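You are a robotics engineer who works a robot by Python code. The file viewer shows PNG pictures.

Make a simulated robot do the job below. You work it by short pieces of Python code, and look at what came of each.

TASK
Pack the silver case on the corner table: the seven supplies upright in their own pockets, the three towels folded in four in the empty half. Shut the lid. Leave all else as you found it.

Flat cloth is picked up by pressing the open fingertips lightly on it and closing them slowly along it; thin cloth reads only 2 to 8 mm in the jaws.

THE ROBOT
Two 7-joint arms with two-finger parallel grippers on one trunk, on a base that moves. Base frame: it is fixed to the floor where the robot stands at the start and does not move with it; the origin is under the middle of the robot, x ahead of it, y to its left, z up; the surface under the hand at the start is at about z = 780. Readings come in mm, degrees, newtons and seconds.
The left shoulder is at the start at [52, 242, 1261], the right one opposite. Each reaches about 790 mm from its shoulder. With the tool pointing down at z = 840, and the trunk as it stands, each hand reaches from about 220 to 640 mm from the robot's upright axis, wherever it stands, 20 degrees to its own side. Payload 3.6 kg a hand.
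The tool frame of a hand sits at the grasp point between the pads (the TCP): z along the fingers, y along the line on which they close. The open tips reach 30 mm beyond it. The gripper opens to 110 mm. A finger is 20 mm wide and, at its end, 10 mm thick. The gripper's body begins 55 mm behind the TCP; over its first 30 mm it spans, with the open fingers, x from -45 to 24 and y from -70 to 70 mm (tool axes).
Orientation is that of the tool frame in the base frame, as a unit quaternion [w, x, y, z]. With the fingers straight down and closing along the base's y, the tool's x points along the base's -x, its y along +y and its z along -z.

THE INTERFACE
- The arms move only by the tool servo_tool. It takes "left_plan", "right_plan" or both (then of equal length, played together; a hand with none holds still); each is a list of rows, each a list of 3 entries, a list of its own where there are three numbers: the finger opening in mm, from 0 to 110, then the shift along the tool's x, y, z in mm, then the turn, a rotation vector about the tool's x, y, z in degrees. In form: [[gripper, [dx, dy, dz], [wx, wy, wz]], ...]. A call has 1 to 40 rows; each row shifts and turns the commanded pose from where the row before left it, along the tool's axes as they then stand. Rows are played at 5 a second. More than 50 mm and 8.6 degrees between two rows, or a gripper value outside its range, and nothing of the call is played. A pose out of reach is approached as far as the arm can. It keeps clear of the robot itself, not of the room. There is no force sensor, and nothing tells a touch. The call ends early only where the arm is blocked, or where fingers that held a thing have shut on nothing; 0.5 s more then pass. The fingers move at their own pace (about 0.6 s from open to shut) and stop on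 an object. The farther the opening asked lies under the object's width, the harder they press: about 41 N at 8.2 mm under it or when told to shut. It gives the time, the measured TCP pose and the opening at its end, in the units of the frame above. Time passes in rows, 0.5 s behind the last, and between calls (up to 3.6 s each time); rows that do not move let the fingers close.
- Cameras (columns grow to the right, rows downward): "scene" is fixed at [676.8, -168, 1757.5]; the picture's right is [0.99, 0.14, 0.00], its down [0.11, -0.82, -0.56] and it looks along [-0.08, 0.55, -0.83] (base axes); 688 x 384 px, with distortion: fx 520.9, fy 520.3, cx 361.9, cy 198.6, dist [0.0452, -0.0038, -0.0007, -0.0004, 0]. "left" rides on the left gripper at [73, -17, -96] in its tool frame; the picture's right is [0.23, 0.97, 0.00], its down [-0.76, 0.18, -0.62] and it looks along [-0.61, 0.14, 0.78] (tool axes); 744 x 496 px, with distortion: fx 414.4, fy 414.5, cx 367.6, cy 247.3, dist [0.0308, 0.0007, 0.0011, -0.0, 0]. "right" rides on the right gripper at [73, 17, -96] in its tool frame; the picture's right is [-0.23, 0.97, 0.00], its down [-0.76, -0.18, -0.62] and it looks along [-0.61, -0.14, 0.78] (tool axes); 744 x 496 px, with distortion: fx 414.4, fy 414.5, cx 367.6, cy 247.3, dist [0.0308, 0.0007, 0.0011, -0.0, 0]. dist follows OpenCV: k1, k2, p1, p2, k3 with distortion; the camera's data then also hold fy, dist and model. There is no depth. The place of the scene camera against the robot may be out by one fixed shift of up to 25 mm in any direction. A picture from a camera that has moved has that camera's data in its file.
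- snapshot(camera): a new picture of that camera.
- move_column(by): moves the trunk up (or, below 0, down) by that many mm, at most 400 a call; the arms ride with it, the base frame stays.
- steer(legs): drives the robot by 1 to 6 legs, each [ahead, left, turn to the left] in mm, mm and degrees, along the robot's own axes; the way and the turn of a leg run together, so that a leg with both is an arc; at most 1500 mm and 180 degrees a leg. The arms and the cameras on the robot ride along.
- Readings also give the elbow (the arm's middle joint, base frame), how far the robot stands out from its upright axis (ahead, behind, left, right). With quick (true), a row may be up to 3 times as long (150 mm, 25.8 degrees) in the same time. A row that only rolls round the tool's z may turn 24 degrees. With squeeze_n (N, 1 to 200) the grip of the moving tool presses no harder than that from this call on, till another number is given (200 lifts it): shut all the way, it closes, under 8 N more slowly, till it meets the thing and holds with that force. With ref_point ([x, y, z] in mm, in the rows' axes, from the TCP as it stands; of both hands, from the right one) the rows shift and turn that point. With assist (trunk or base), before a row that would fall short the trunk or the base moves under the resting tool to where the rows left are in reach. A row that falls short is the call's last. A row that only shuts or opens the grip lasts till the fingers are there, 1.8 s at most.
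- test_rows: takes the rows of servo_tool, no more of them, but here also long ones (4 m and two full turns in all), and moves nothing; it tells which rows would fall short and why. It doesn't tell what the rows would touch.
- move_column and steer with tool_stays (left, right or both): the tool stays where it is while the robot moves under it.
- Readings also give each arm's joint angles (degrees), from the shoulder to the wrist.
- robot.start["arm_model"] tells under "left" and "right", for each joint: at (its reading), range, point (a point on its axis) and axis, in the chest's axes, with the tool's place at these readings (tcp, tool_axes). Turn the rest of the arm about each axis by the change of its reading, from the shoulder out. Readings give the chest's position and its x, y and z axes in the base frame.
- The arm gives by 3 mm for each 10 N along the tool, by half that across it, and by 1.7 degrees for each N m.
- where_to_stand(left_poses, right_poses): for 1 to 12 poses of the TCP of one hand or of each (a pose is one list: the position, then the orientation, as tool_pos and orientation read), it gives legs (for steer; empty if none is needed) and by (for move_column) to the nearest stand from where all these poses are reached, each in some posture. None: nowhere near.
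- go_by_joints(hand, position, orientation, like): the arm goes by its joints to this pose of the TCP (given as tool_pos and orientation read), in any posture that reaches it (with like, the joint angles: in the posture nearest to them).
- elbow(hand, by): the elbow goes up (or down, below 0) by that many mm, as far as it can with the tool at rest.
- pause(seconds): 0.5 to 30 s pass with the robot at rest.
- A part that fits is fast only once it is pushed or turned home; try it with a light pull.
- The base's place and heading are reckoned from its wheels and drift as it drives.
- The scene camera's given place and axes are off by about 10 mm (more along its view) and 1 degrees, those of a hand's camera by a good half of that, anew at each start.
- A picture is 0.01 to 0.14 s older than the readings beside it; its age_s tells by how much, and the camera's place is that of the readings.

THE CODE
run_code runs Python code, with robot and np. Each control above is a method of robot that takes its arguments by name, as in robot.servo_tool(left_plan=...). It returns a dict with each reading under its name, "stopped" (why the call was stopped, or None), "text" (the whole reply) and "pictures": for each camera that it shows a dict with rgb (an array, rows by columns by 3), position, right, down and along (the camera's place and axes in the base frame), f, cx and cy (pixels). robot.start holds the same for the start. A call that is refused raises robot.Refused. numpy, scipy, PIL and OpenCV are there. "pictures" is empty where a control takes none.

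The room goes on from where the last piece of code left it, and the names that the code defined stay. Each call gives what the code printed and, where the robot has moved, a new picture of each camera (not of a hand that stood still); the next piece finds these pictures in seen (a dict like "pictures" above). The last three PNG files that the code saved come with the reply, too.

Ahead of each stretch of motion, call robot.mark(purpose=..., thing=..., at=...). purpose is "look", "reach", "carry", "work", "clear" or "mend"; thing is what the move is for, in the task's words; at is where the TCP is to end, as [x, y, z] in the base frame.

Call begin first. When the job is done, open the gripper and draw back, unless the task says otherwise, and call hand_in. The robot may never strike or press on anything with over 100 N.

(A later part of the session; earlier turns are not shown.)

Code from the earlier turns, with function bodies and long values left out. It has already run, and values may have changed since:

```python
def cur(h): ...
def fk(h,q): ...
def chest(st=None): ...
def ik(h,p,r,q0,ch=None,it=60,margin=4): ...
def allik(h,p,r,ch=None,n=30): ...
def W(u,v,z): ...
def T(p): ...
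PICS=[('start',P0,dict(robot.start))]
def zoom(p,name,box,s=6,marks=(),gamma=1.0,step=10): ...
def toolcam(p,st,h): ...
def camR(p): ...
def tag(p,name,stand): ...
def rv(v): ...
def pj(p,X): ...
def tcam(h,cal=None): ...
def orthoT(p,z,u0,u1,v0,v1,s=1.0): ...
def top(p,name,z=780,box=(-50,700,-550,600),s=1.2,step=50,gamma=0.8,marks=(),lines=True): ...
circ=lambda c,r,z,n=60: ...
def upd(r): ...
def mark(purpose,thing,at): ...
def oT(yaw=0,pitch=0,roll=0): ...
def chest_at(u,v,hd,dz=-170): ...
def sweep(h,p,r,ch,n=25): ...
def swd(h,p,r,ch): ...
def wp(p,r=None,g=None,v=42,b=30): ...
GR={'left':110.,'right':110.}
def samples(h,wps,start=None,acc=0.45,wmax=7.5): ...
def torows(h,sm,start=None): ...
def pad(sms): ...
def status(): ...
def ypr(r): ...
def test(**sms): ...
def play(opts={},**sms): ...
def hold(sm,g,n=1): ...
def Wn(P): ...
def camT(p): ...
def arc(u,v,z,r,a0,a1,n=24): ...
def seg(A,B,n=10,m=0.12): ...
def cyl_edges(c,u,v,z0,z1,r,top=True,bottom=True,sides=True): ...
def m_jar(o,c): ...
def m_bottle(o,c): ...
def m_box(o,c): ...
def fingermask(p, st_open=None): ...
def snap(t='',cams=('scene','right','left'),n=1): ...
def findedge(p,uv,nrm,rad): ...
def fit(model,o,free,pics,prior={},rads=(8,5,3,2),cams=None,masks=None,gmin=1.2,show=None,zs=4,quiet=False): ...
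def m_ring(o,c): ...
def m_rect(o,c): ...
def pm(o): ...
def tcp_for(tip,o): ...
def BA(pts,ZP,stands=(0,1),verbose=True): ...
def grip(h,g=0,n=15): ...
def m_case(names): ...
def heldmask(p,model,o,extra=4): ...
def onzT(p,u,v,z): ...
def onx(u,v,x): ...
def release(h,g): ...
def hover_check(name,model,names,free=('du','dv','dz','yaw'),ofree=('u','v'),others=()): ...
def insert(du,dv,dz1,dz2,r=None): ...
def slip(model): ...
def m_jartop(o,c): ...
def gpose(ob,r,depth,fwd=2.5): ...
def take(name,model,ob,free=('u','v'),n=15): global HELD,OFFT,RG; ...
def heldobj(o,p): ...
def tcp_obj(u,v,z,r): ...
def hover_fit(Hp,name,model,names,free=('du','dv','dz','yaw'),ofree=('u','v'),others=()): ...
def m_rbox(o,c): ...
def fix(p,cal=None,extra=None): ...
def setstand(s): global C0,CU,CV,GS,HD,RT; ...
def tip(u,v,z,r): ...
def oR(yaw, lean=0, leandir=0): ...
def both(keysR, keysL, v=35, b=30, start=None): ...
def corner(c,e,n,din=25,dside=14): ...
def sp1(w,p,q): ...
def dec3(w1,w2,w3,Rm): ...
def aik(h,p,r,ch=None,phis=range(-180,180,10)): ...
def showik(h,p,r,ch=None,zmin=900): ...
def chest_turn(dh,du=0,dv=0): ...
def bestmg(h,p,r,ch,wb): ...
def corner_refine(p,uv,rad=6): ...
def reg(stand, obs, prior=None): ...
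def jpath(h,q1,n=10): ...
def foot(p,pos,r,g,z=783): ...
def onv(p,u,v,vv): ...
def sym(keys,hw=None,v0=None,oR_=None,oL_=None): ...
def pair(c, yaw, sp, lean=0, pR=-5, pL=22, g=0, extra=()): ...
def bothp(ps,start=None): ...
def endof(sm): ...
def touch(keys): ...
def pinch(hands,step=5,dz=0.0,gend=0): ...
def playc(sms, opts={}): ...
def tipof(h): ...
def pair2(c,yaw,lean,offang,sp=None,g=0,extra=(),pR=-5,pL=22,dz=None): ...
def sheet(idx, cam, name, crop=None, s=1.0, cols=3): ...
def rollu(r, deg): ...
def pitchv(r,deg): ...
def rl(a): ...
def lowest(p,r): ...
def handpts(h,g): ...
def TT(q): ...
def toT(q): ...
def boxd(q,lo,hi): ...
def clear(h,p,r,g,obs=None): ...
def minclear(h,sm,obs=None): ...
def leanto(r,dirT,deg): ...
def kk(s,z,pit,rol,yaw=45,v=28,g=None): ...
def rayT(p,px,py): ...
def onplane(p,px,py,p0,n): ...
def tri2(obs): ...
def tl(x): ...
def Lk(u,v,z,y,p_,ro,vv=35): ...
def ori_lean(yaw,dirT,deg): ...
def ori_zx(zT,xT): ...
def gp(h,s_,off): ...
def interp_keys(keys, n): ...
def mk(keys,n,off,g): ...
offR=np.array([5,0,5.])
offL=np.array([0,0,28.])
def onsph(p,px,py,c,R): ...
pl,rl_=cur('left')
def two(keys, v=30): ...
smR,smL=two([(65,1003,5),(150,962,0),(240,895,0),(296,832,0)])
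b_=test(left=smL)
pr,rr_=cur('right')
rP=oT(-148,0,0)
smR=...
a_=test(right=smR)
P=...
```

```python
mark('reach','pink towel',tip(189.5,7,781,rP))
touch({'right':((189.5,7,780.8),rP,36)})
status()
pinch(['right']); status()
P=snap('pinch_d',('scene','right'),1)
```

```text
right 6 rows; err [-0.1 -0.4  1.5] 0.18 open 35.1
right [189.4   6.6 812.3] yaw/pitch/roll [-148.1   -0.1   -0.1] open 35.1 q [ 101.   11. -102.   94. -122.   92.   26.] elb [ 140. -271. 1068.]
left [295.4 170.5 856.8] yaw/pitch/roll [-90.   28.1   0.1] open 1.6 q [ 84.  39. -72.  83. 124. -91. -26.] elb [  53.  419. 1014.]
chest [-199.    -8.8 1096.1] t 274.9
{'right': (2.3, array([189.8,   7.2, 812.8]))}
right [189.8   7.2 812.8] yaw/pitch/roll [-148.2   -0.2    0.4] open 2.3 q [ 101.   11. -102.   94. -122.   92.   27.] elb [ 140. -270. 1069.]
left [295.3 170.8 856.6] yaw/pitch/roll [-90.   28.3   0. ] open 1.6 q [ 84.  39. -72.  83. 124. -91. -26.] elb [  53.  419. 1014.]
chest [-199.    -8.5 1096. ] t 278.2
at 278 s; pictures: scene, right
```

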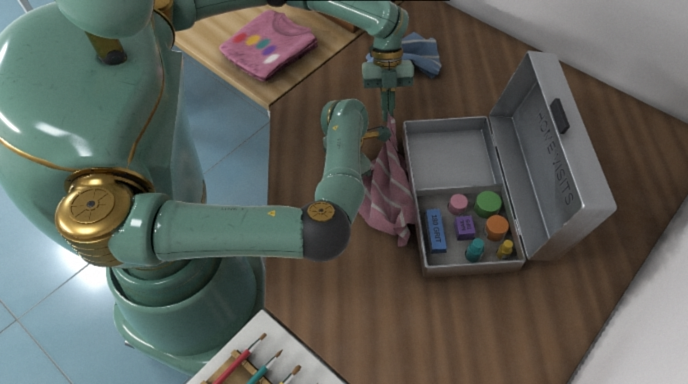

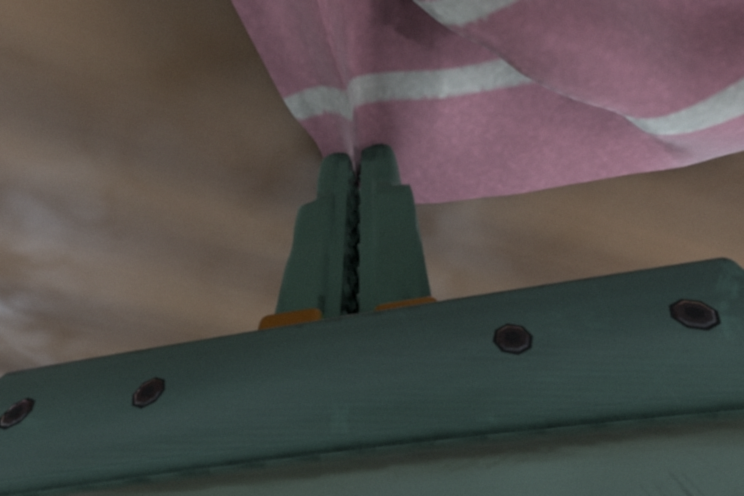

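```python
pr,rr_=cur('right'); pl,rl_=cur('left')
o30=np.array([0,0,30.])
qR=gp('r',(pr,rr_),o30); qL=gp('l',(pl,rl_),o30)
n=12
smR=mk([(0,qR,rr_),(0.4,(190,-25,890),oT(-128,0,0)),(1,(160,-118,1045),oT(-90,0,0))],n,o30,0.)
smL=mk([(0,qL,rl_),(0.4,(255,148,925),oT(-98,24,0)),(1,(160,120,1069),oT(-90,14,4))],n,o30,0.)
print([round(np.linalg.norm(gp('',a,o30)-gp('',b,o30))) for a,b in zip(smR,smL)])
a_=test(right=smR);b_=test(left=smL)
if 'every row' in a_['text'] and 'every row' in b_['text']:
    mark('carry','pink towel',smR[-1][0])
    rr=play(right=smR,left=smL); status()
    P=snap('hang_ad',('scene','right','left'),1)
    P=snap('hang_ad',('scene','right','left'),1)
```

```text
[188, 187, 186, 187, 188, 192, 197, 204, 212, 221, 230, 239]
12 rows; test: every row is in reach
12 rows; test: every row is in reach
right 12 rows; err [ 1.6 -1.2 -2.4] 0.46 open 2.3
left 12 rows; err [ 1.  -1.7 -0. ] 0.48 open 1.6
right [ 161.6 -119.2 1072.6] yaw/pitch/roll [-89.7  -0.2  -0.3] open 2.3 q [136.  34. -96. 109. -98. 113. -52.] elb [  68. -393. 1235.]
left [ 159.   125.6 1098. ] yaw/pitch/roll [-90.2  13.6   3.8] open 1.6 q [ 126.   41.  -80.  111.  152. -112.   19.] elb [  40.  423. 1192.]
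chest [-198.6   -8.7 1095.9] t 281.1
at 282 s; pictures: scene, right, left
```

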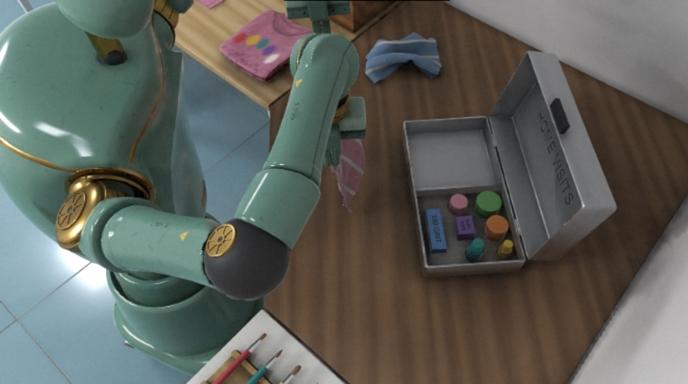

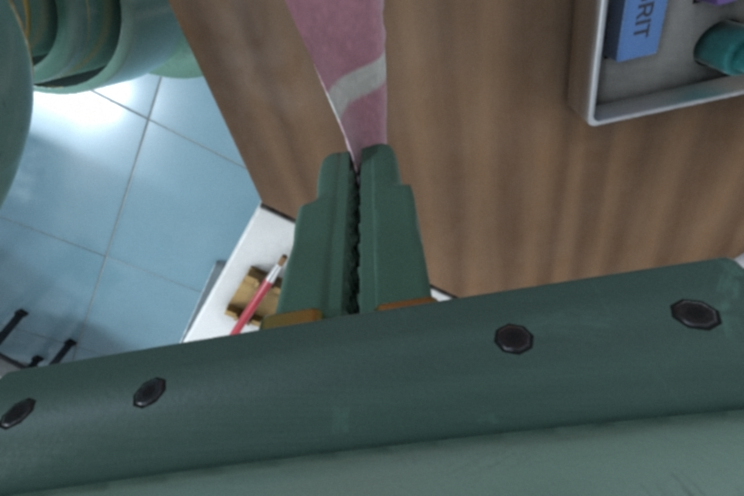

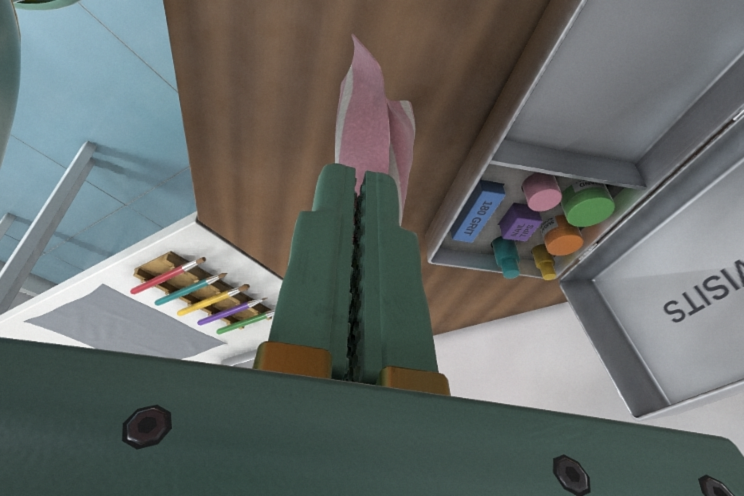

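```python
P=snap('hang_ad',('scene','right','left'),3)
zoom(P['left'],'z2.png',(290,10,450,260),s=4,gamma=0.9,step=20)
zoom(P['scene'],'z1.png',(315,120,385,220),s=9,gamma=0.7)
zoom(P['right'],'z3.png',(260,0,420,200),s=4,gamma=0.8,step=20)
print(onsph(P['left'],353,35,np.array([160,132,1085.]),272), tri2([(P['left'],411,102),(P['scene'],349,212)]))
```

```text
[array([169.,  55., 824.]), array([ 132.,  281., 1311.])] (array([218. , -38.4, 755.2]), [32.6, 32.6])
at 283 s; pictures: z2.png, z1.png, z3.png
```

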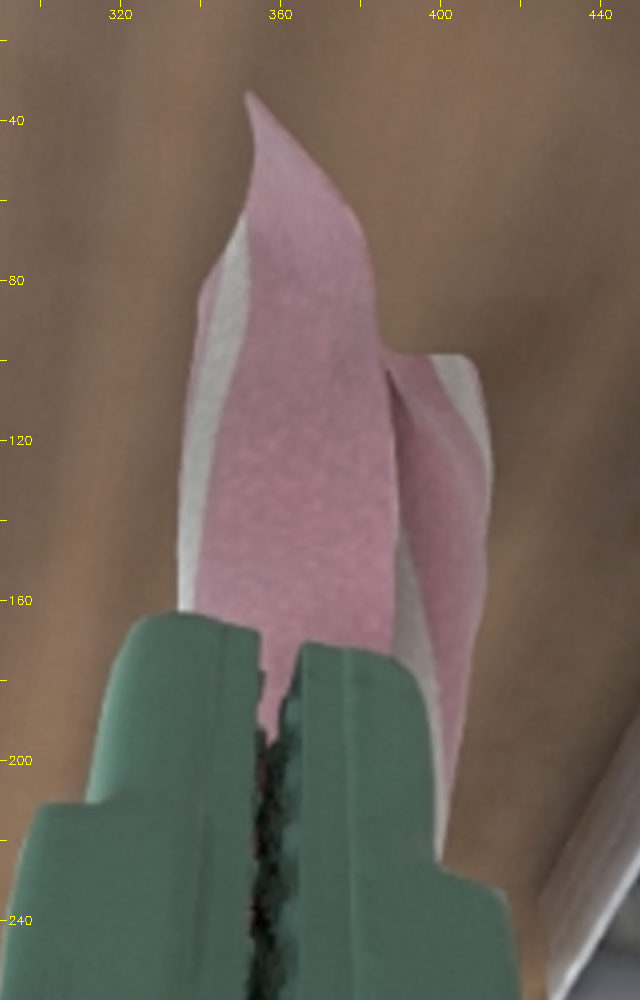

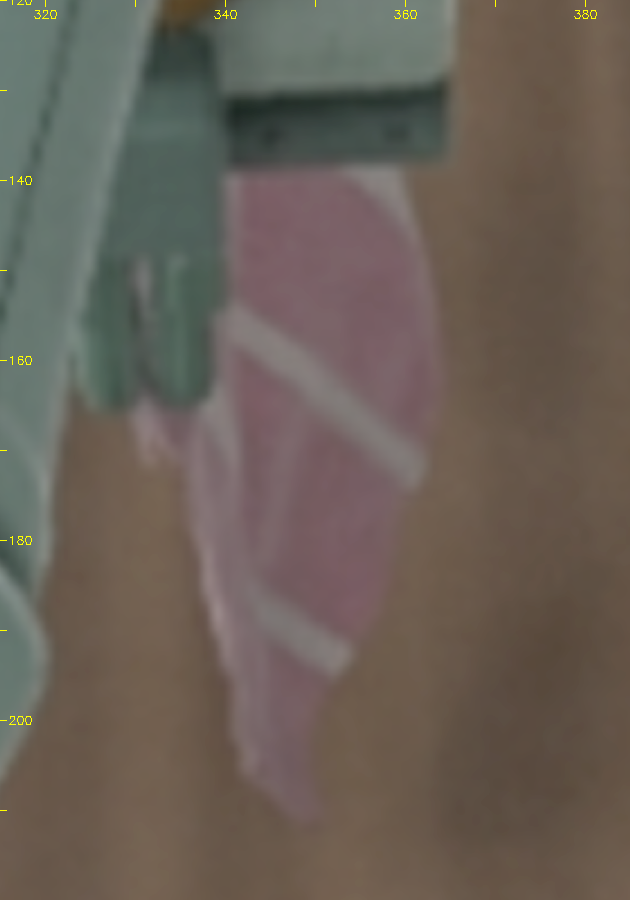

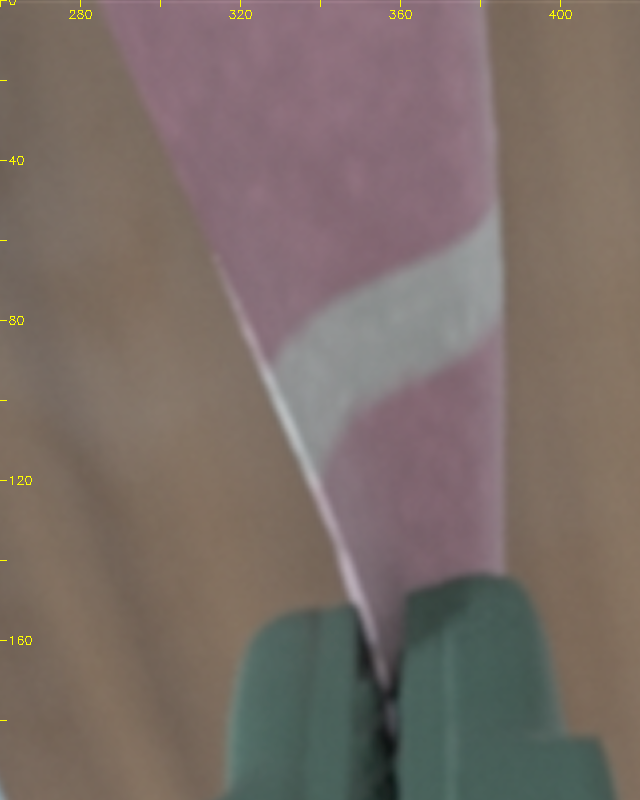

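```python
print(onsph(P['scene'],349,212,np.array([160,-132,1062.]),250))
rL=oT(-90,-3,3)
smL=samples('left',[wp(tip(160,125,1068,rL),rL,0,v=20)],wmax=6)
a_=test(left=smL)
if 'every row' in a_['text']:
    mark('work','pink towel',smL[-1][0])
    rr=play(left=smL); status()
    P=snap('hang_ad2',('scene','right','left'),1)
    P=snap('hang_ad2',('scene','right','left'),2)
    zoom(P['left'],'z2.png',(290,0,450,260),s=4,gamma=0.9,step=20)
    zoom(P['scene'],'z1.png',(315,120,385,240),s=8,gamma=0.7)
```

```text
[array([185., -85., 818.]), array([ 178., -326., 1219.])]
5 rows; test: every row is in reach
left 5 rows; err [-0.2  0.2 -0.3] 0.5 open 1.6
right [ 161.7 -119.3 1072.4] yaw/pitch/roll [-89.7  -0.1  -0.2] open 2.3 q [136.  34. -96. 109. -98. 113. -52.] elb [  68. -392. 1235.]
left [ 158.2  123.6 1097.6] yaw/pitch/roll [-89.6  -3.    3.3] open 1.6 q [ 135.   32.  -91.  106.  159. -123.   27.] elb [  47.  381. 1238.]
chest [-198.8   -8.8 1096. ] t 283.9
at 285 s; pictures: scene, left, z2.png, z1.png
```

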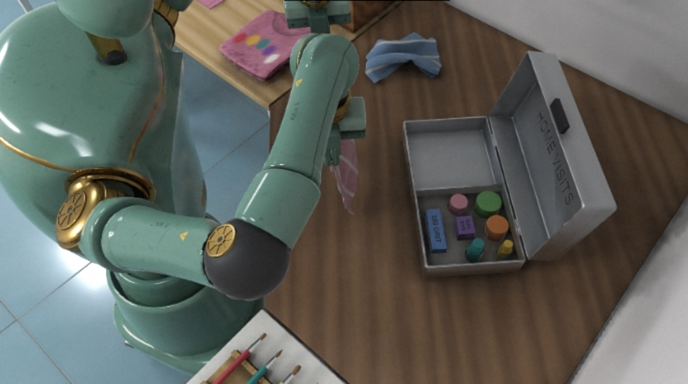

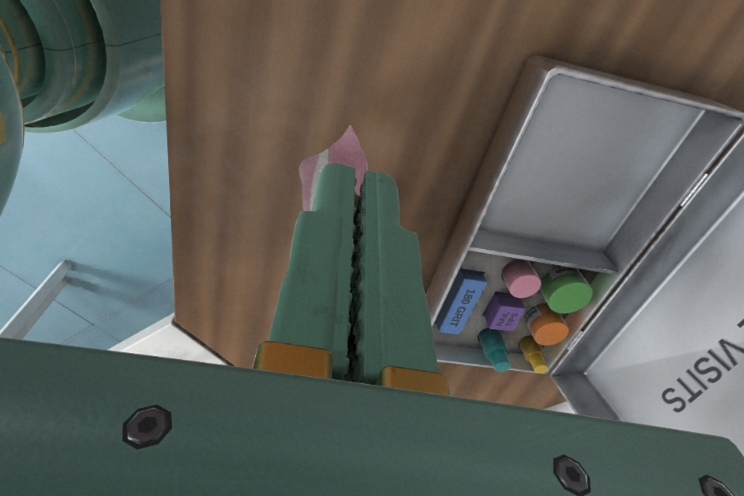

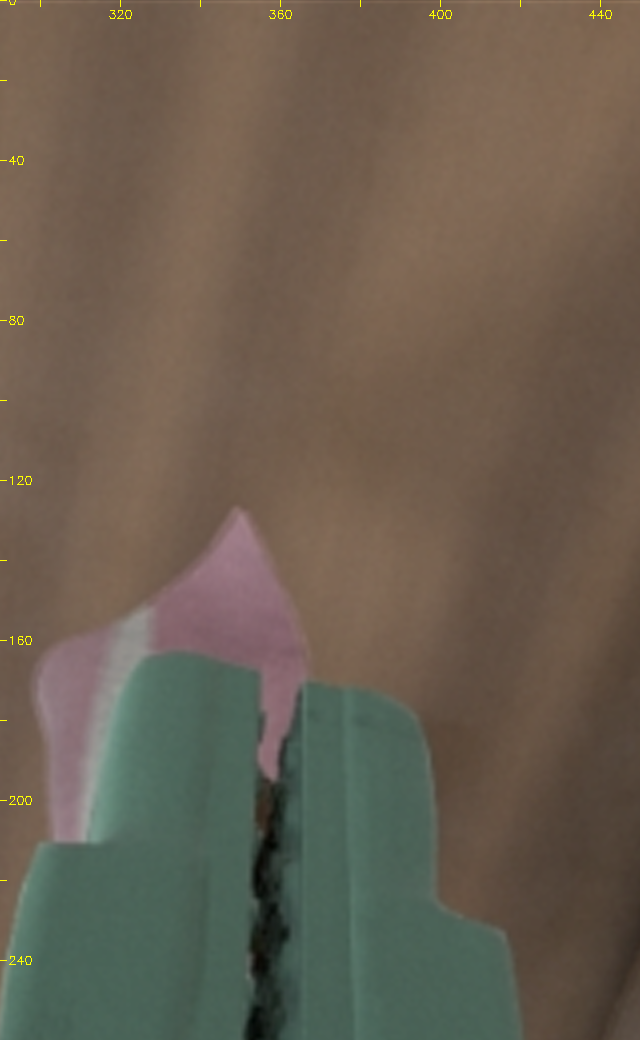

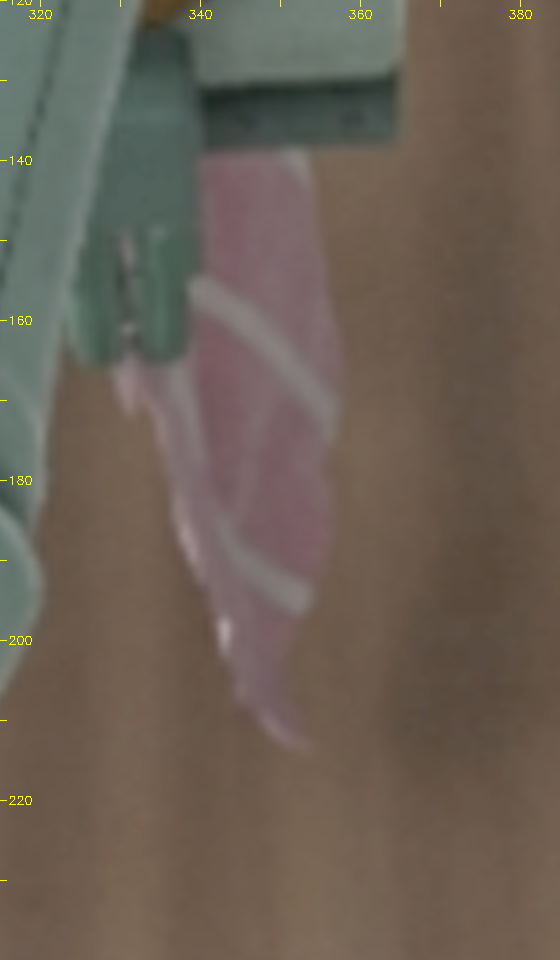

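```python
print(onsph(P['left'],350,127,np.array([160,135,1085.]),272))
pr,rr_=cur('right'); pl,rl_=cur('left')
dv=W(0,1,0)-W(0,0,0)
rr=play(right=[(pr-3*dv,rr_,0.)],left=[(pl+3*dv,rl_,0.)]); status()
P=snap('hang_ad3',('scene','right','left'),1)
P=snap('hang_ad3',('scene','right','left'),2)
zoom(P['left'],'z2.png',(290,0,450,260),s=4,gamma=0.9,step=20)
zoom(P['scene'],'z1.png',(315,120,385,240),s=8,gamma=0.7)
```

```text
[array([178.,  63., 823.]), array([ 126.,  239., 1334.])]
right 1 rows; err [ 0.2  0.  -0.1] 0.0 open 2.3
left 1 rows; err [-0.1  0.2  0.4] 0.15 open 1.6
right [ 161.9 -122.3 1072.3] yaw/pitch/roll [-89.7  -0.1  -0.2] open 2.3 q [136.  34. -97. 109. -98. 113. -52.] elb [  67. -394. 1235.]
left [ 158.1  126.8 1098. ] yaw/pitch/roll [-89.7  -2.9   3.2] open 1.6 q [ 136.   32.  -91.  107.  159. -123.   27.] elb [  45.  383. 1237.]
chest [-198.7   -8.7 1096. ] t 286.7
at 288 s; pictures: scene, z2.png, z1.png
```

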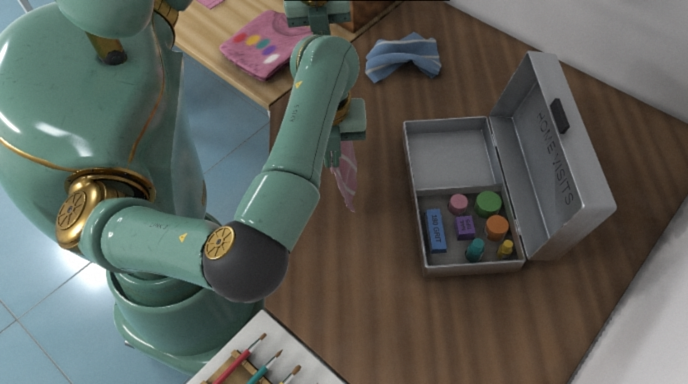

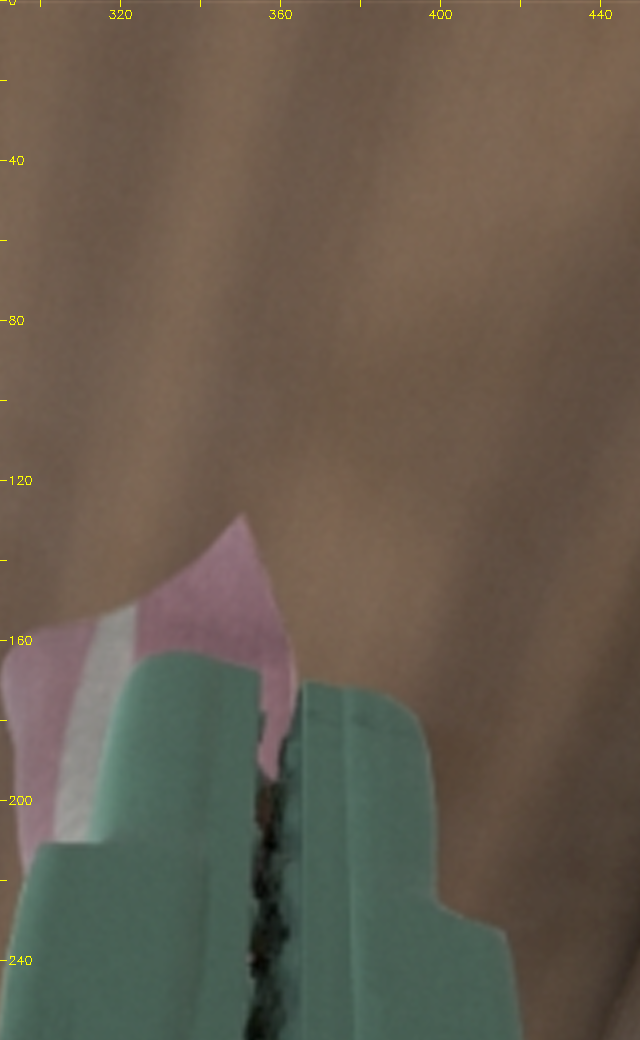

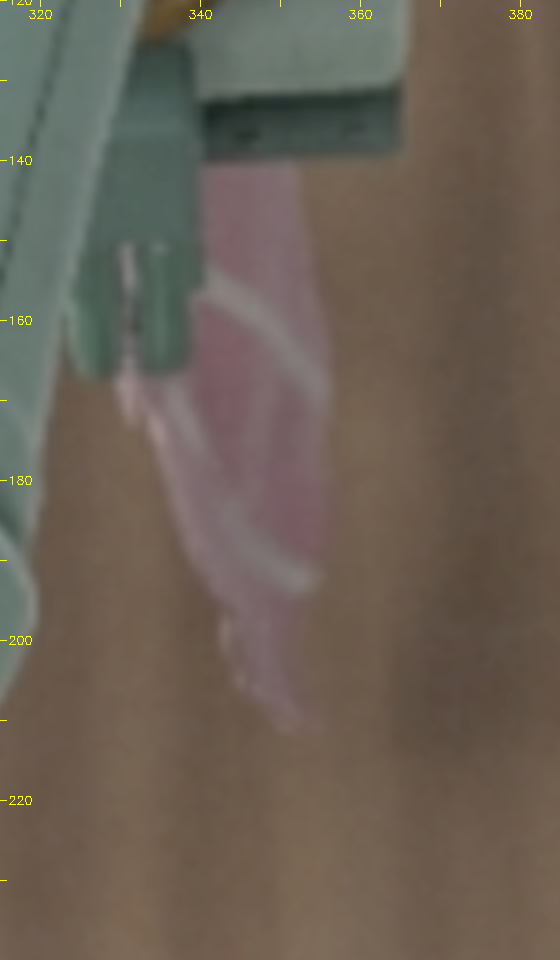

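```python
pr,rr_=cur('right'); pl,rl_=cur('left')
rr=play(right=[(pr-5*dv,rr_,0.)],left=[(pl+5*dv,rl_,0.)]); status()
P=snap('hang_ad4',('scene','right','left'),1)
P=snap('hang_ad4',('scene','right','left'),2)
zoom(P['left'],'z2.png',(270,0,450,260),s=4,gamma=0.9,step=20)
zoom(P['scene'],'z1.png',(315,120,385,240),s=8,gamma=0.7)
zoom(P['right'],'z3.png',(260,0,420,200),s=4,gamma=0.8,step=20)
```

```text
right 1 rows; err [-0.2 -0.2 -0.1] 0.11 open 2.3
left 1 rows; err [-0.2 -1.  -0.1] 0.0 open 1.6
right [ 161.7 -127.4 1072.2] yaw/pitch/roll [-89.7  -0.2  -0.3] open 2.3 q [136.  35. -97. 110. -98. 114. -52.] elb [  65. -399. 1234.]
left [ 157.9  130.8 1097.9] yaw/pitch/roll [-89.7  -2.9   3.2] open 1.6 q [ 136.   33.  -91.  107.  159. -123.   26.] elb [  43.  387. 1236.]
chest [-198.7   -8.9 1095.9] t 289.2
at 290 s; pictures: scene, right, left, z2.png, z1.png, z3.png
```

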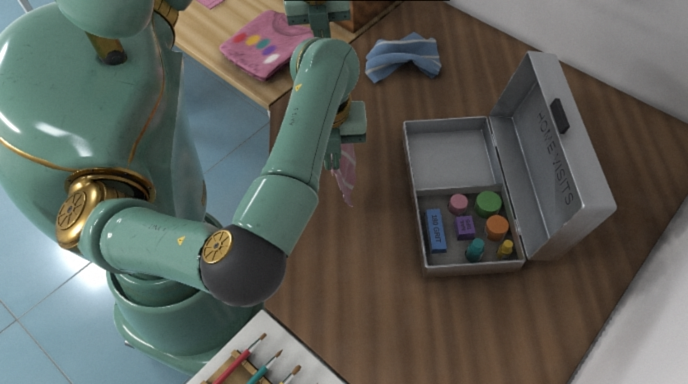

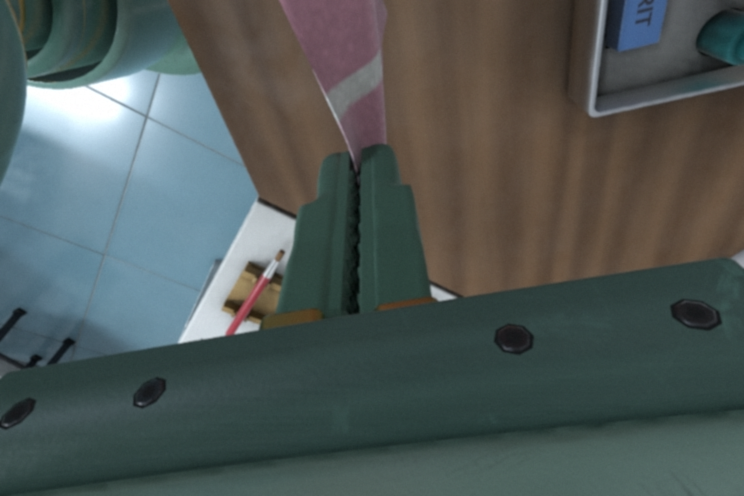

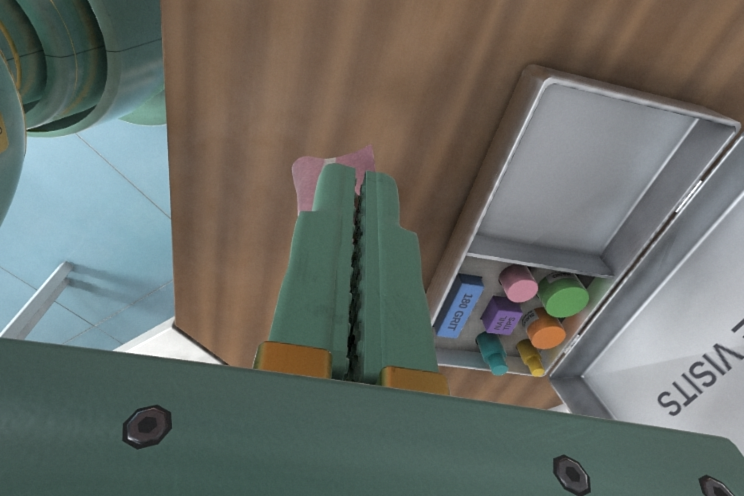

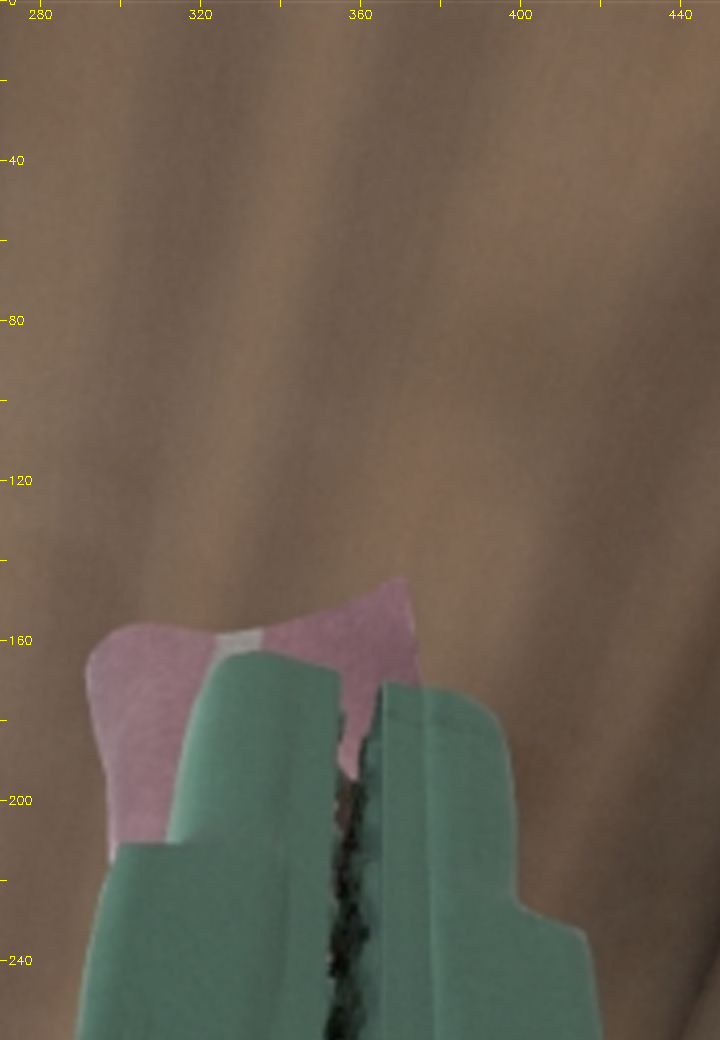

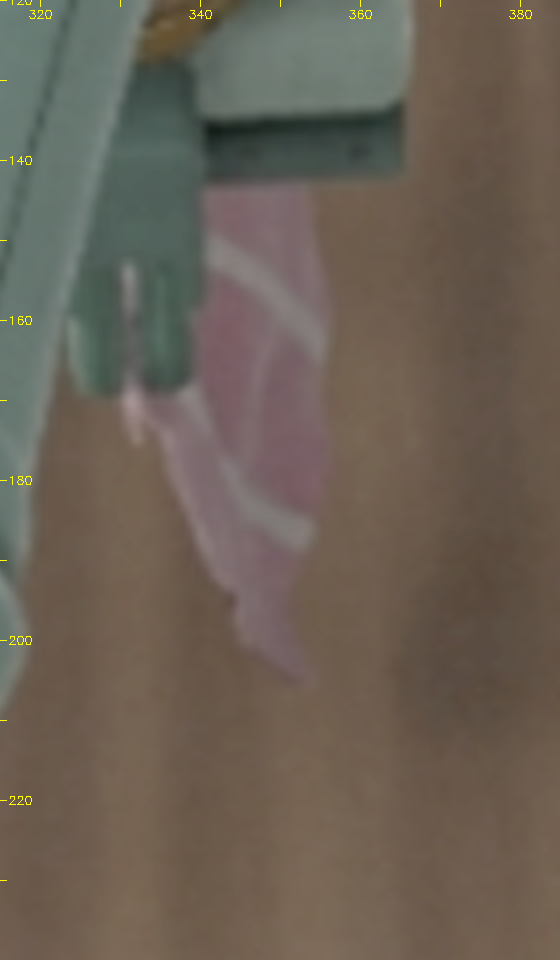

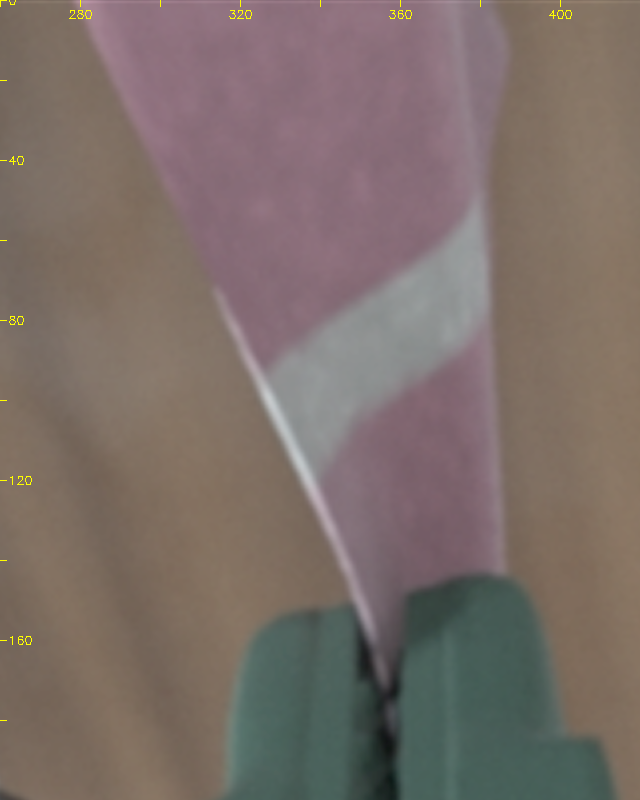

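```python
def PP(i): return PICS[i][1] if 'scene' in PICS[i][1] else PICS[i][2]
def SS(i): return PICS[i][2] if 'scene' in PICS[i][1] else PICS[i][1]
H=PP(49)
zoom(H['left'],'z2.png',(270,0,450,260),s=4,gamma=0.9,step=20)
zoom(H['scene'],'z1.png',(350,110,430,240),s=8,gamma=0.7)
top(PP(50)['scene'],'z3.png',z=783,box=(0,340,-200,200),s=2.6,step=25)
print(toT(np.array(SS(49)['left_tool_pos'])),toT(np.array(SS(49)['right_tool_pos'])))
```

```text
[[ 266.4  118.5 1074.4]] [[ 267.1 -117.2 1076. ]]
at 290 s; pictures: z2.png, z1.png, z3.png
```

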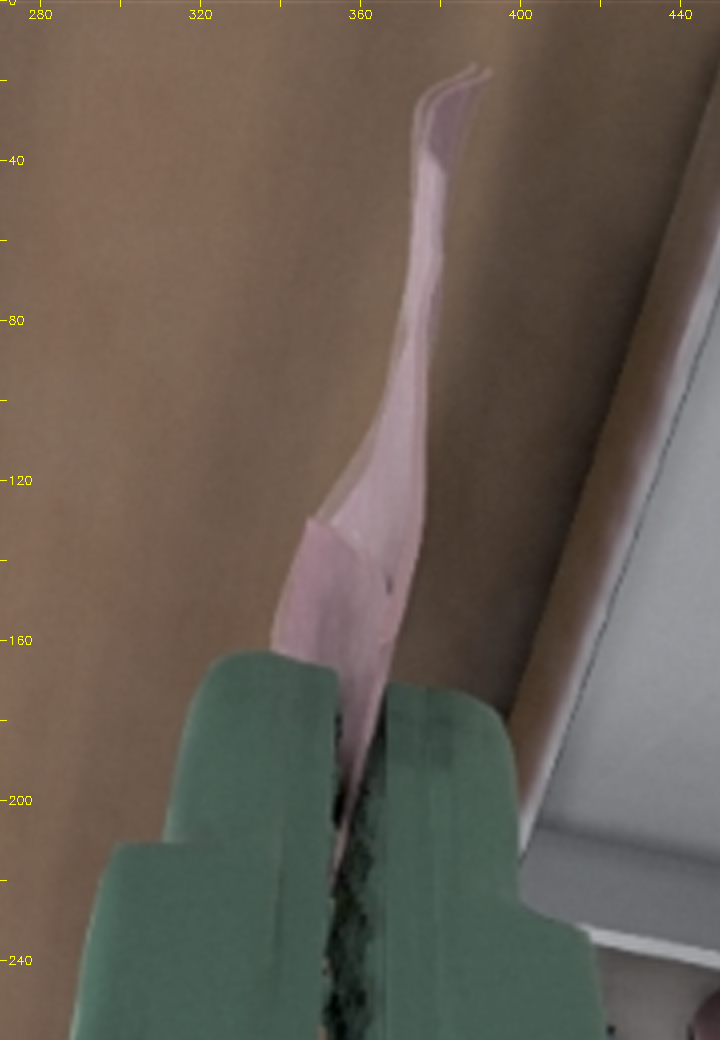

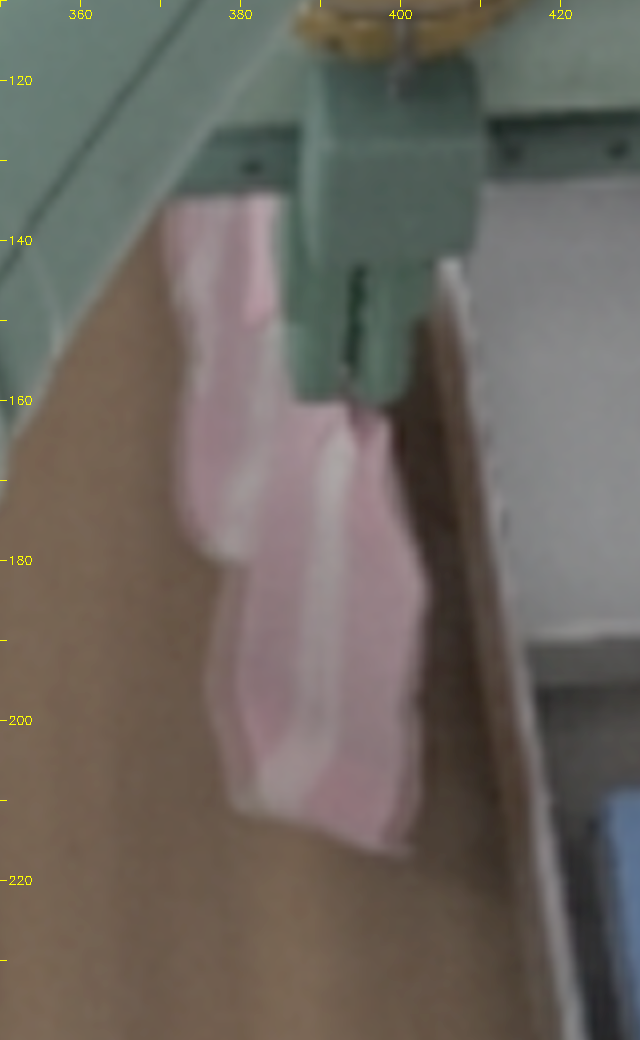

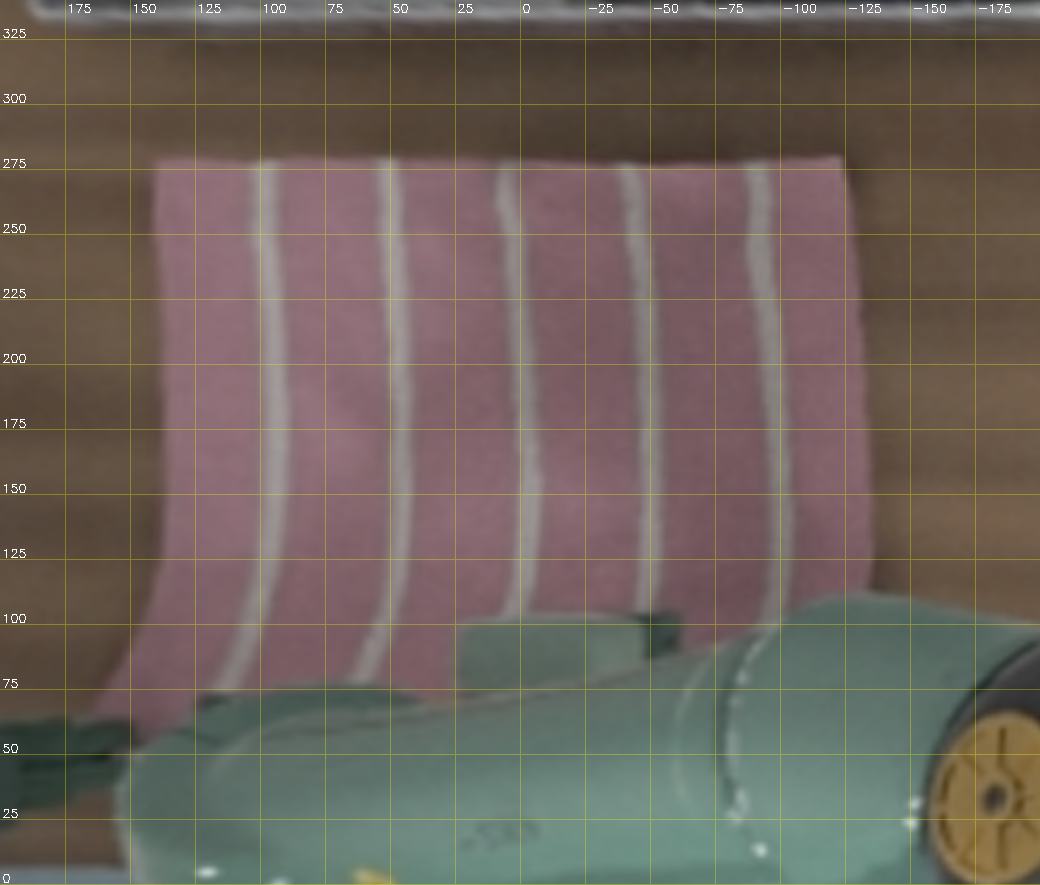

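```python
pr,rr_=cur('right'); pl,rl_=cur('left')
rr=play(right=[(pr+8*dv,rr_,0.),(pr+16*dv,rr_,0.)],left=[(pl-8*dv,rl_,0.),(pl-16*dv,rl_,0.)]); status()
P=snap('hang_ad5',('scene','right','left'),1)
P=snap('hang_ad5',('scene','right','left'),2)
zoom(P['left'],'z2.png',(270,0,450,260),s=4,gamma=0.9,step=20)
zoom(P['scene'],'z1.png',(315,120,385,240),s=8,gamma=0.7)
```

```text
right 2 rows; err [0.2 0.7 0.3] 0.11 open 2.3
left 2 rows; err [0.3 0.9 0.4] 0.15 open 1.6
right [ 161.9 -110.8 1072.5] yaw/pitch/roll [-89.7  -0.1  -0.2] open 2.3 q [136.  32. -96. 108. -98. 113. -51.] elb [  71. -385. 1236.]
left [ 158.2  115.7 1098.3] yaw/pitch/roll [-89.6  -3.    3.3] open 1.6 q [ 136.   30.  -91.  106.  159. -122.   27.] elb [  50.  374. 1240.]
chest [-198.7   -8.7 1095.9] t 290.7
at 292 s; pictures: scene, right, left, z2.png, z1.png
```

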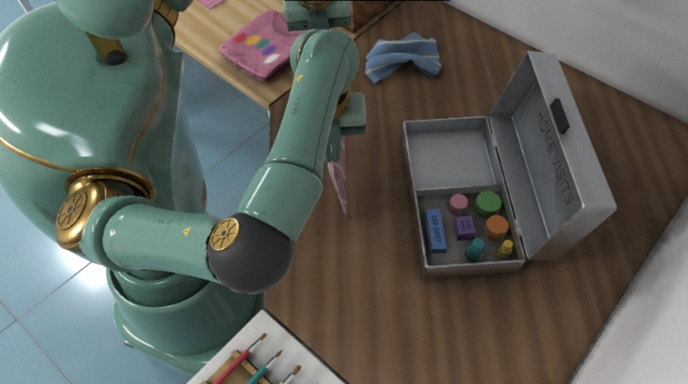

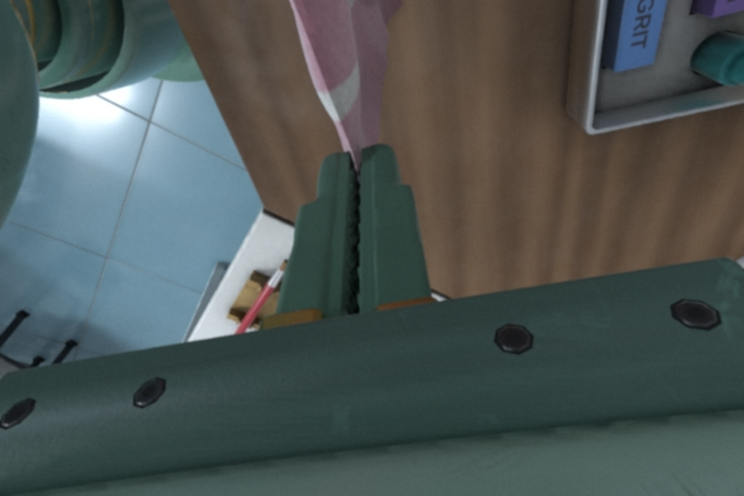

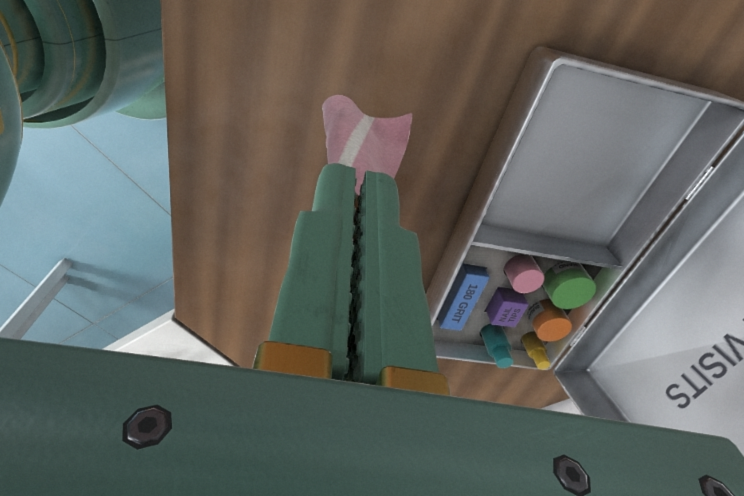

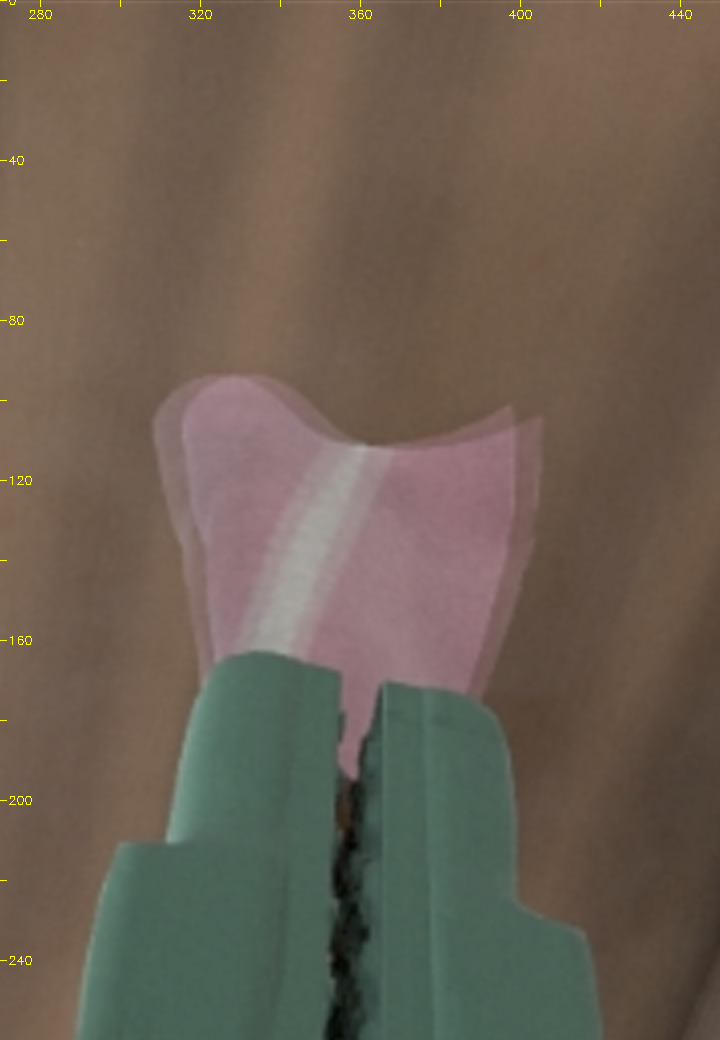

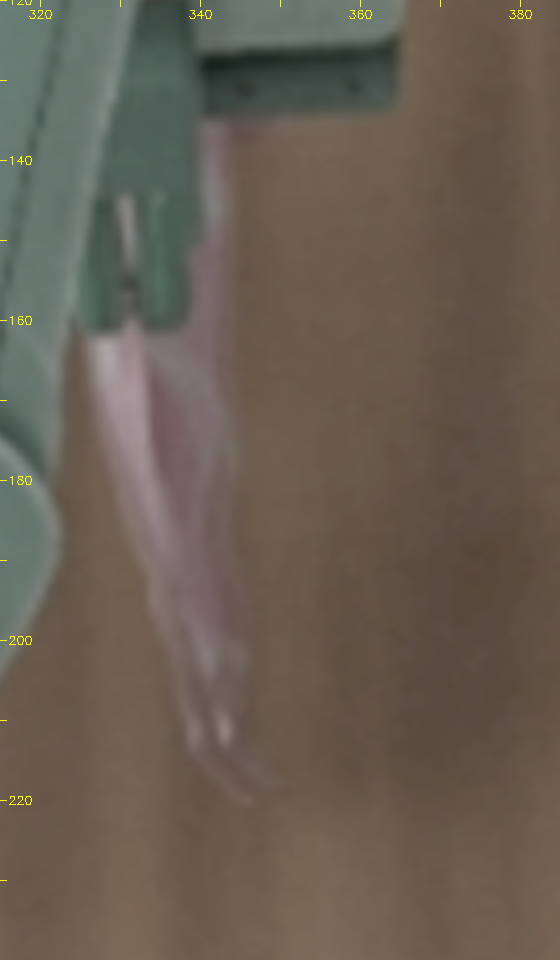

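```python
rL=oT(-72,-10,3)
smL=samples('left',[wp(tip(160,118,1066,rL),rL,0,v=20)],wmax=7)
a_=test(left=smL)
if 'every row' in a_['text']:
    rr=play(left=smL); status()
    P=snap('hang_ad6',('scene','right','left'),1)
    P=snap('hang_ad6',('scene','right','left'),1)
    zoom(P['scene'],'z1.png',(315,120,385,240),s=8,gamma=0.7)
```

```text
5 rows; test: every row is in reach
left 5 rows; err [ 0.4  0.8 -0.3] 0.43 open 1.6
right [ 161.6 -111.1 1072.4] yaw/pitch/roll [-89.7  -0.1  -0.2] open 2.3 q [136.  33. -96. 108. -98. 113. -51.] elb [  71. -385. 1236.]
left [ 160.6  113.3 1095.2] yaw/pitch/roll [-72.2  -9.7   2.8] open 1.6 q [ 143.   24. -103.  101.  164. -120.   39.] elb [  40.  344. 1276.]
chest [-199.2   -8.6 1097. ] t 295.9
at 297 s; pictures: scene, left, z1.png
```

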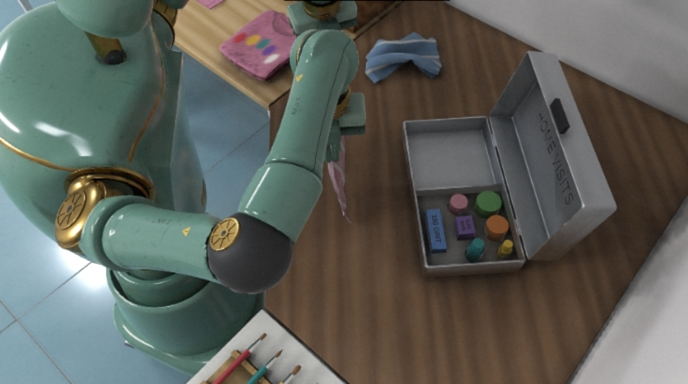

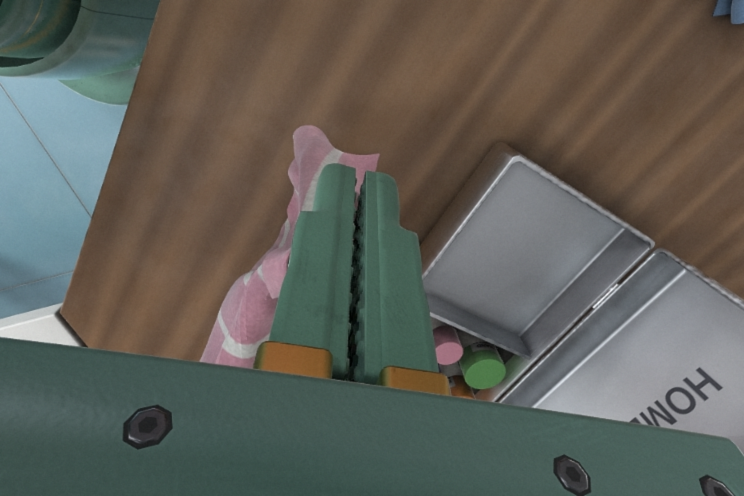

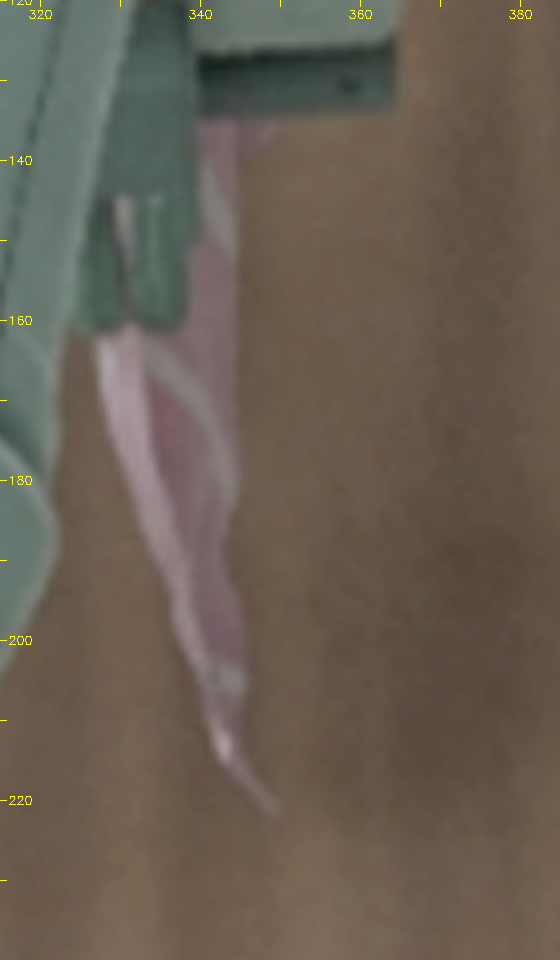

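```python
def twoAD(keys,v=32,hw=114):
    # keys: (u,z,vc,dirdeg(cloth direction toward the hands; 90=up,0=+u),pitchL,yawL)
    wR=[];wL=[]
    for u,z,vc,dd,pl_,yl in keys:
        rR=oT(-90,0,0); rL=oT(yl,pl_,0); e=24*np.array([np.cos(np.radians(dd)),np.sin(np.radians(dd))])
        wR.append(((u,vc-hw,z),rR,0,v)); wL.append(((u+e[0],vc+hw,z+e[1]),rL,0,v))
    return both(wR,wL)
res=twoAD([(300,1027,38,90,-3,-82),(270,990,30,105,-3,-82),(66,826,-5,140,0,-86)])
print(type(res),len(res))
```

```text
<class 'dict'> 2
at 297 s; pictures: none, as the robot has not moved
```

```python
a_=test(**res); print(len(res['right']),len(res['left']), [round(np.linalg.norm(gp('',a,o30)-gp('',b,o30))) for a,b in zip(res['right'],res['left'])], minclear('right',res['right']))
if 'every row' in a_['text']:
    mark('carry','pink towel',res['right'][-1][0])
    rr=play(**res); status()
    P=snap('laid2',('scene','right','left'),2)
    top(P['scene'],'z1.png',z=783,box=(0,340,-200,200),s=2.6,step=25)
```

```text
17 rows; test: every row is in reach
17 17 [231, 231, 230, 230, 230, 229, 229, 229, 229, 229, 229, 229, 229, 229, 229, 229, 229] {'front': (156, 8), 'left': (269, 11), 'back': (286, 5), 'div': (165, 8), 'sup': (158, 8), 'tall': (200, 6), 'lid': (234, 5), 'table': (44, 16)}
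right 17 rows; err [-0.4  0.3  0.4] 0.28 open 2.3
left 17 rows; err [-1.  -0.3  0.4] 0.27 open 1.6
right [  65.6 -118.7  856.4] yaw/pitch/roll [-90.3  -0.    0. ] open 2.3 q [ 110.   35. -107.  137. -124.   92.  -14.] elb [ 103. -398. 1113.]
left [ 46.6 108.7 871.8] yaw/pitch/roll [-85.8  -0.2   0. ] open 1.6 q [ 109.   34. -102.  139.  115.  -97.   47.] elb [  82.  392. 1112.]
chest [-198.9   -8.5 1096.7] t 300.5
at 301 s; pictures: scene, right, left, z1.png
```

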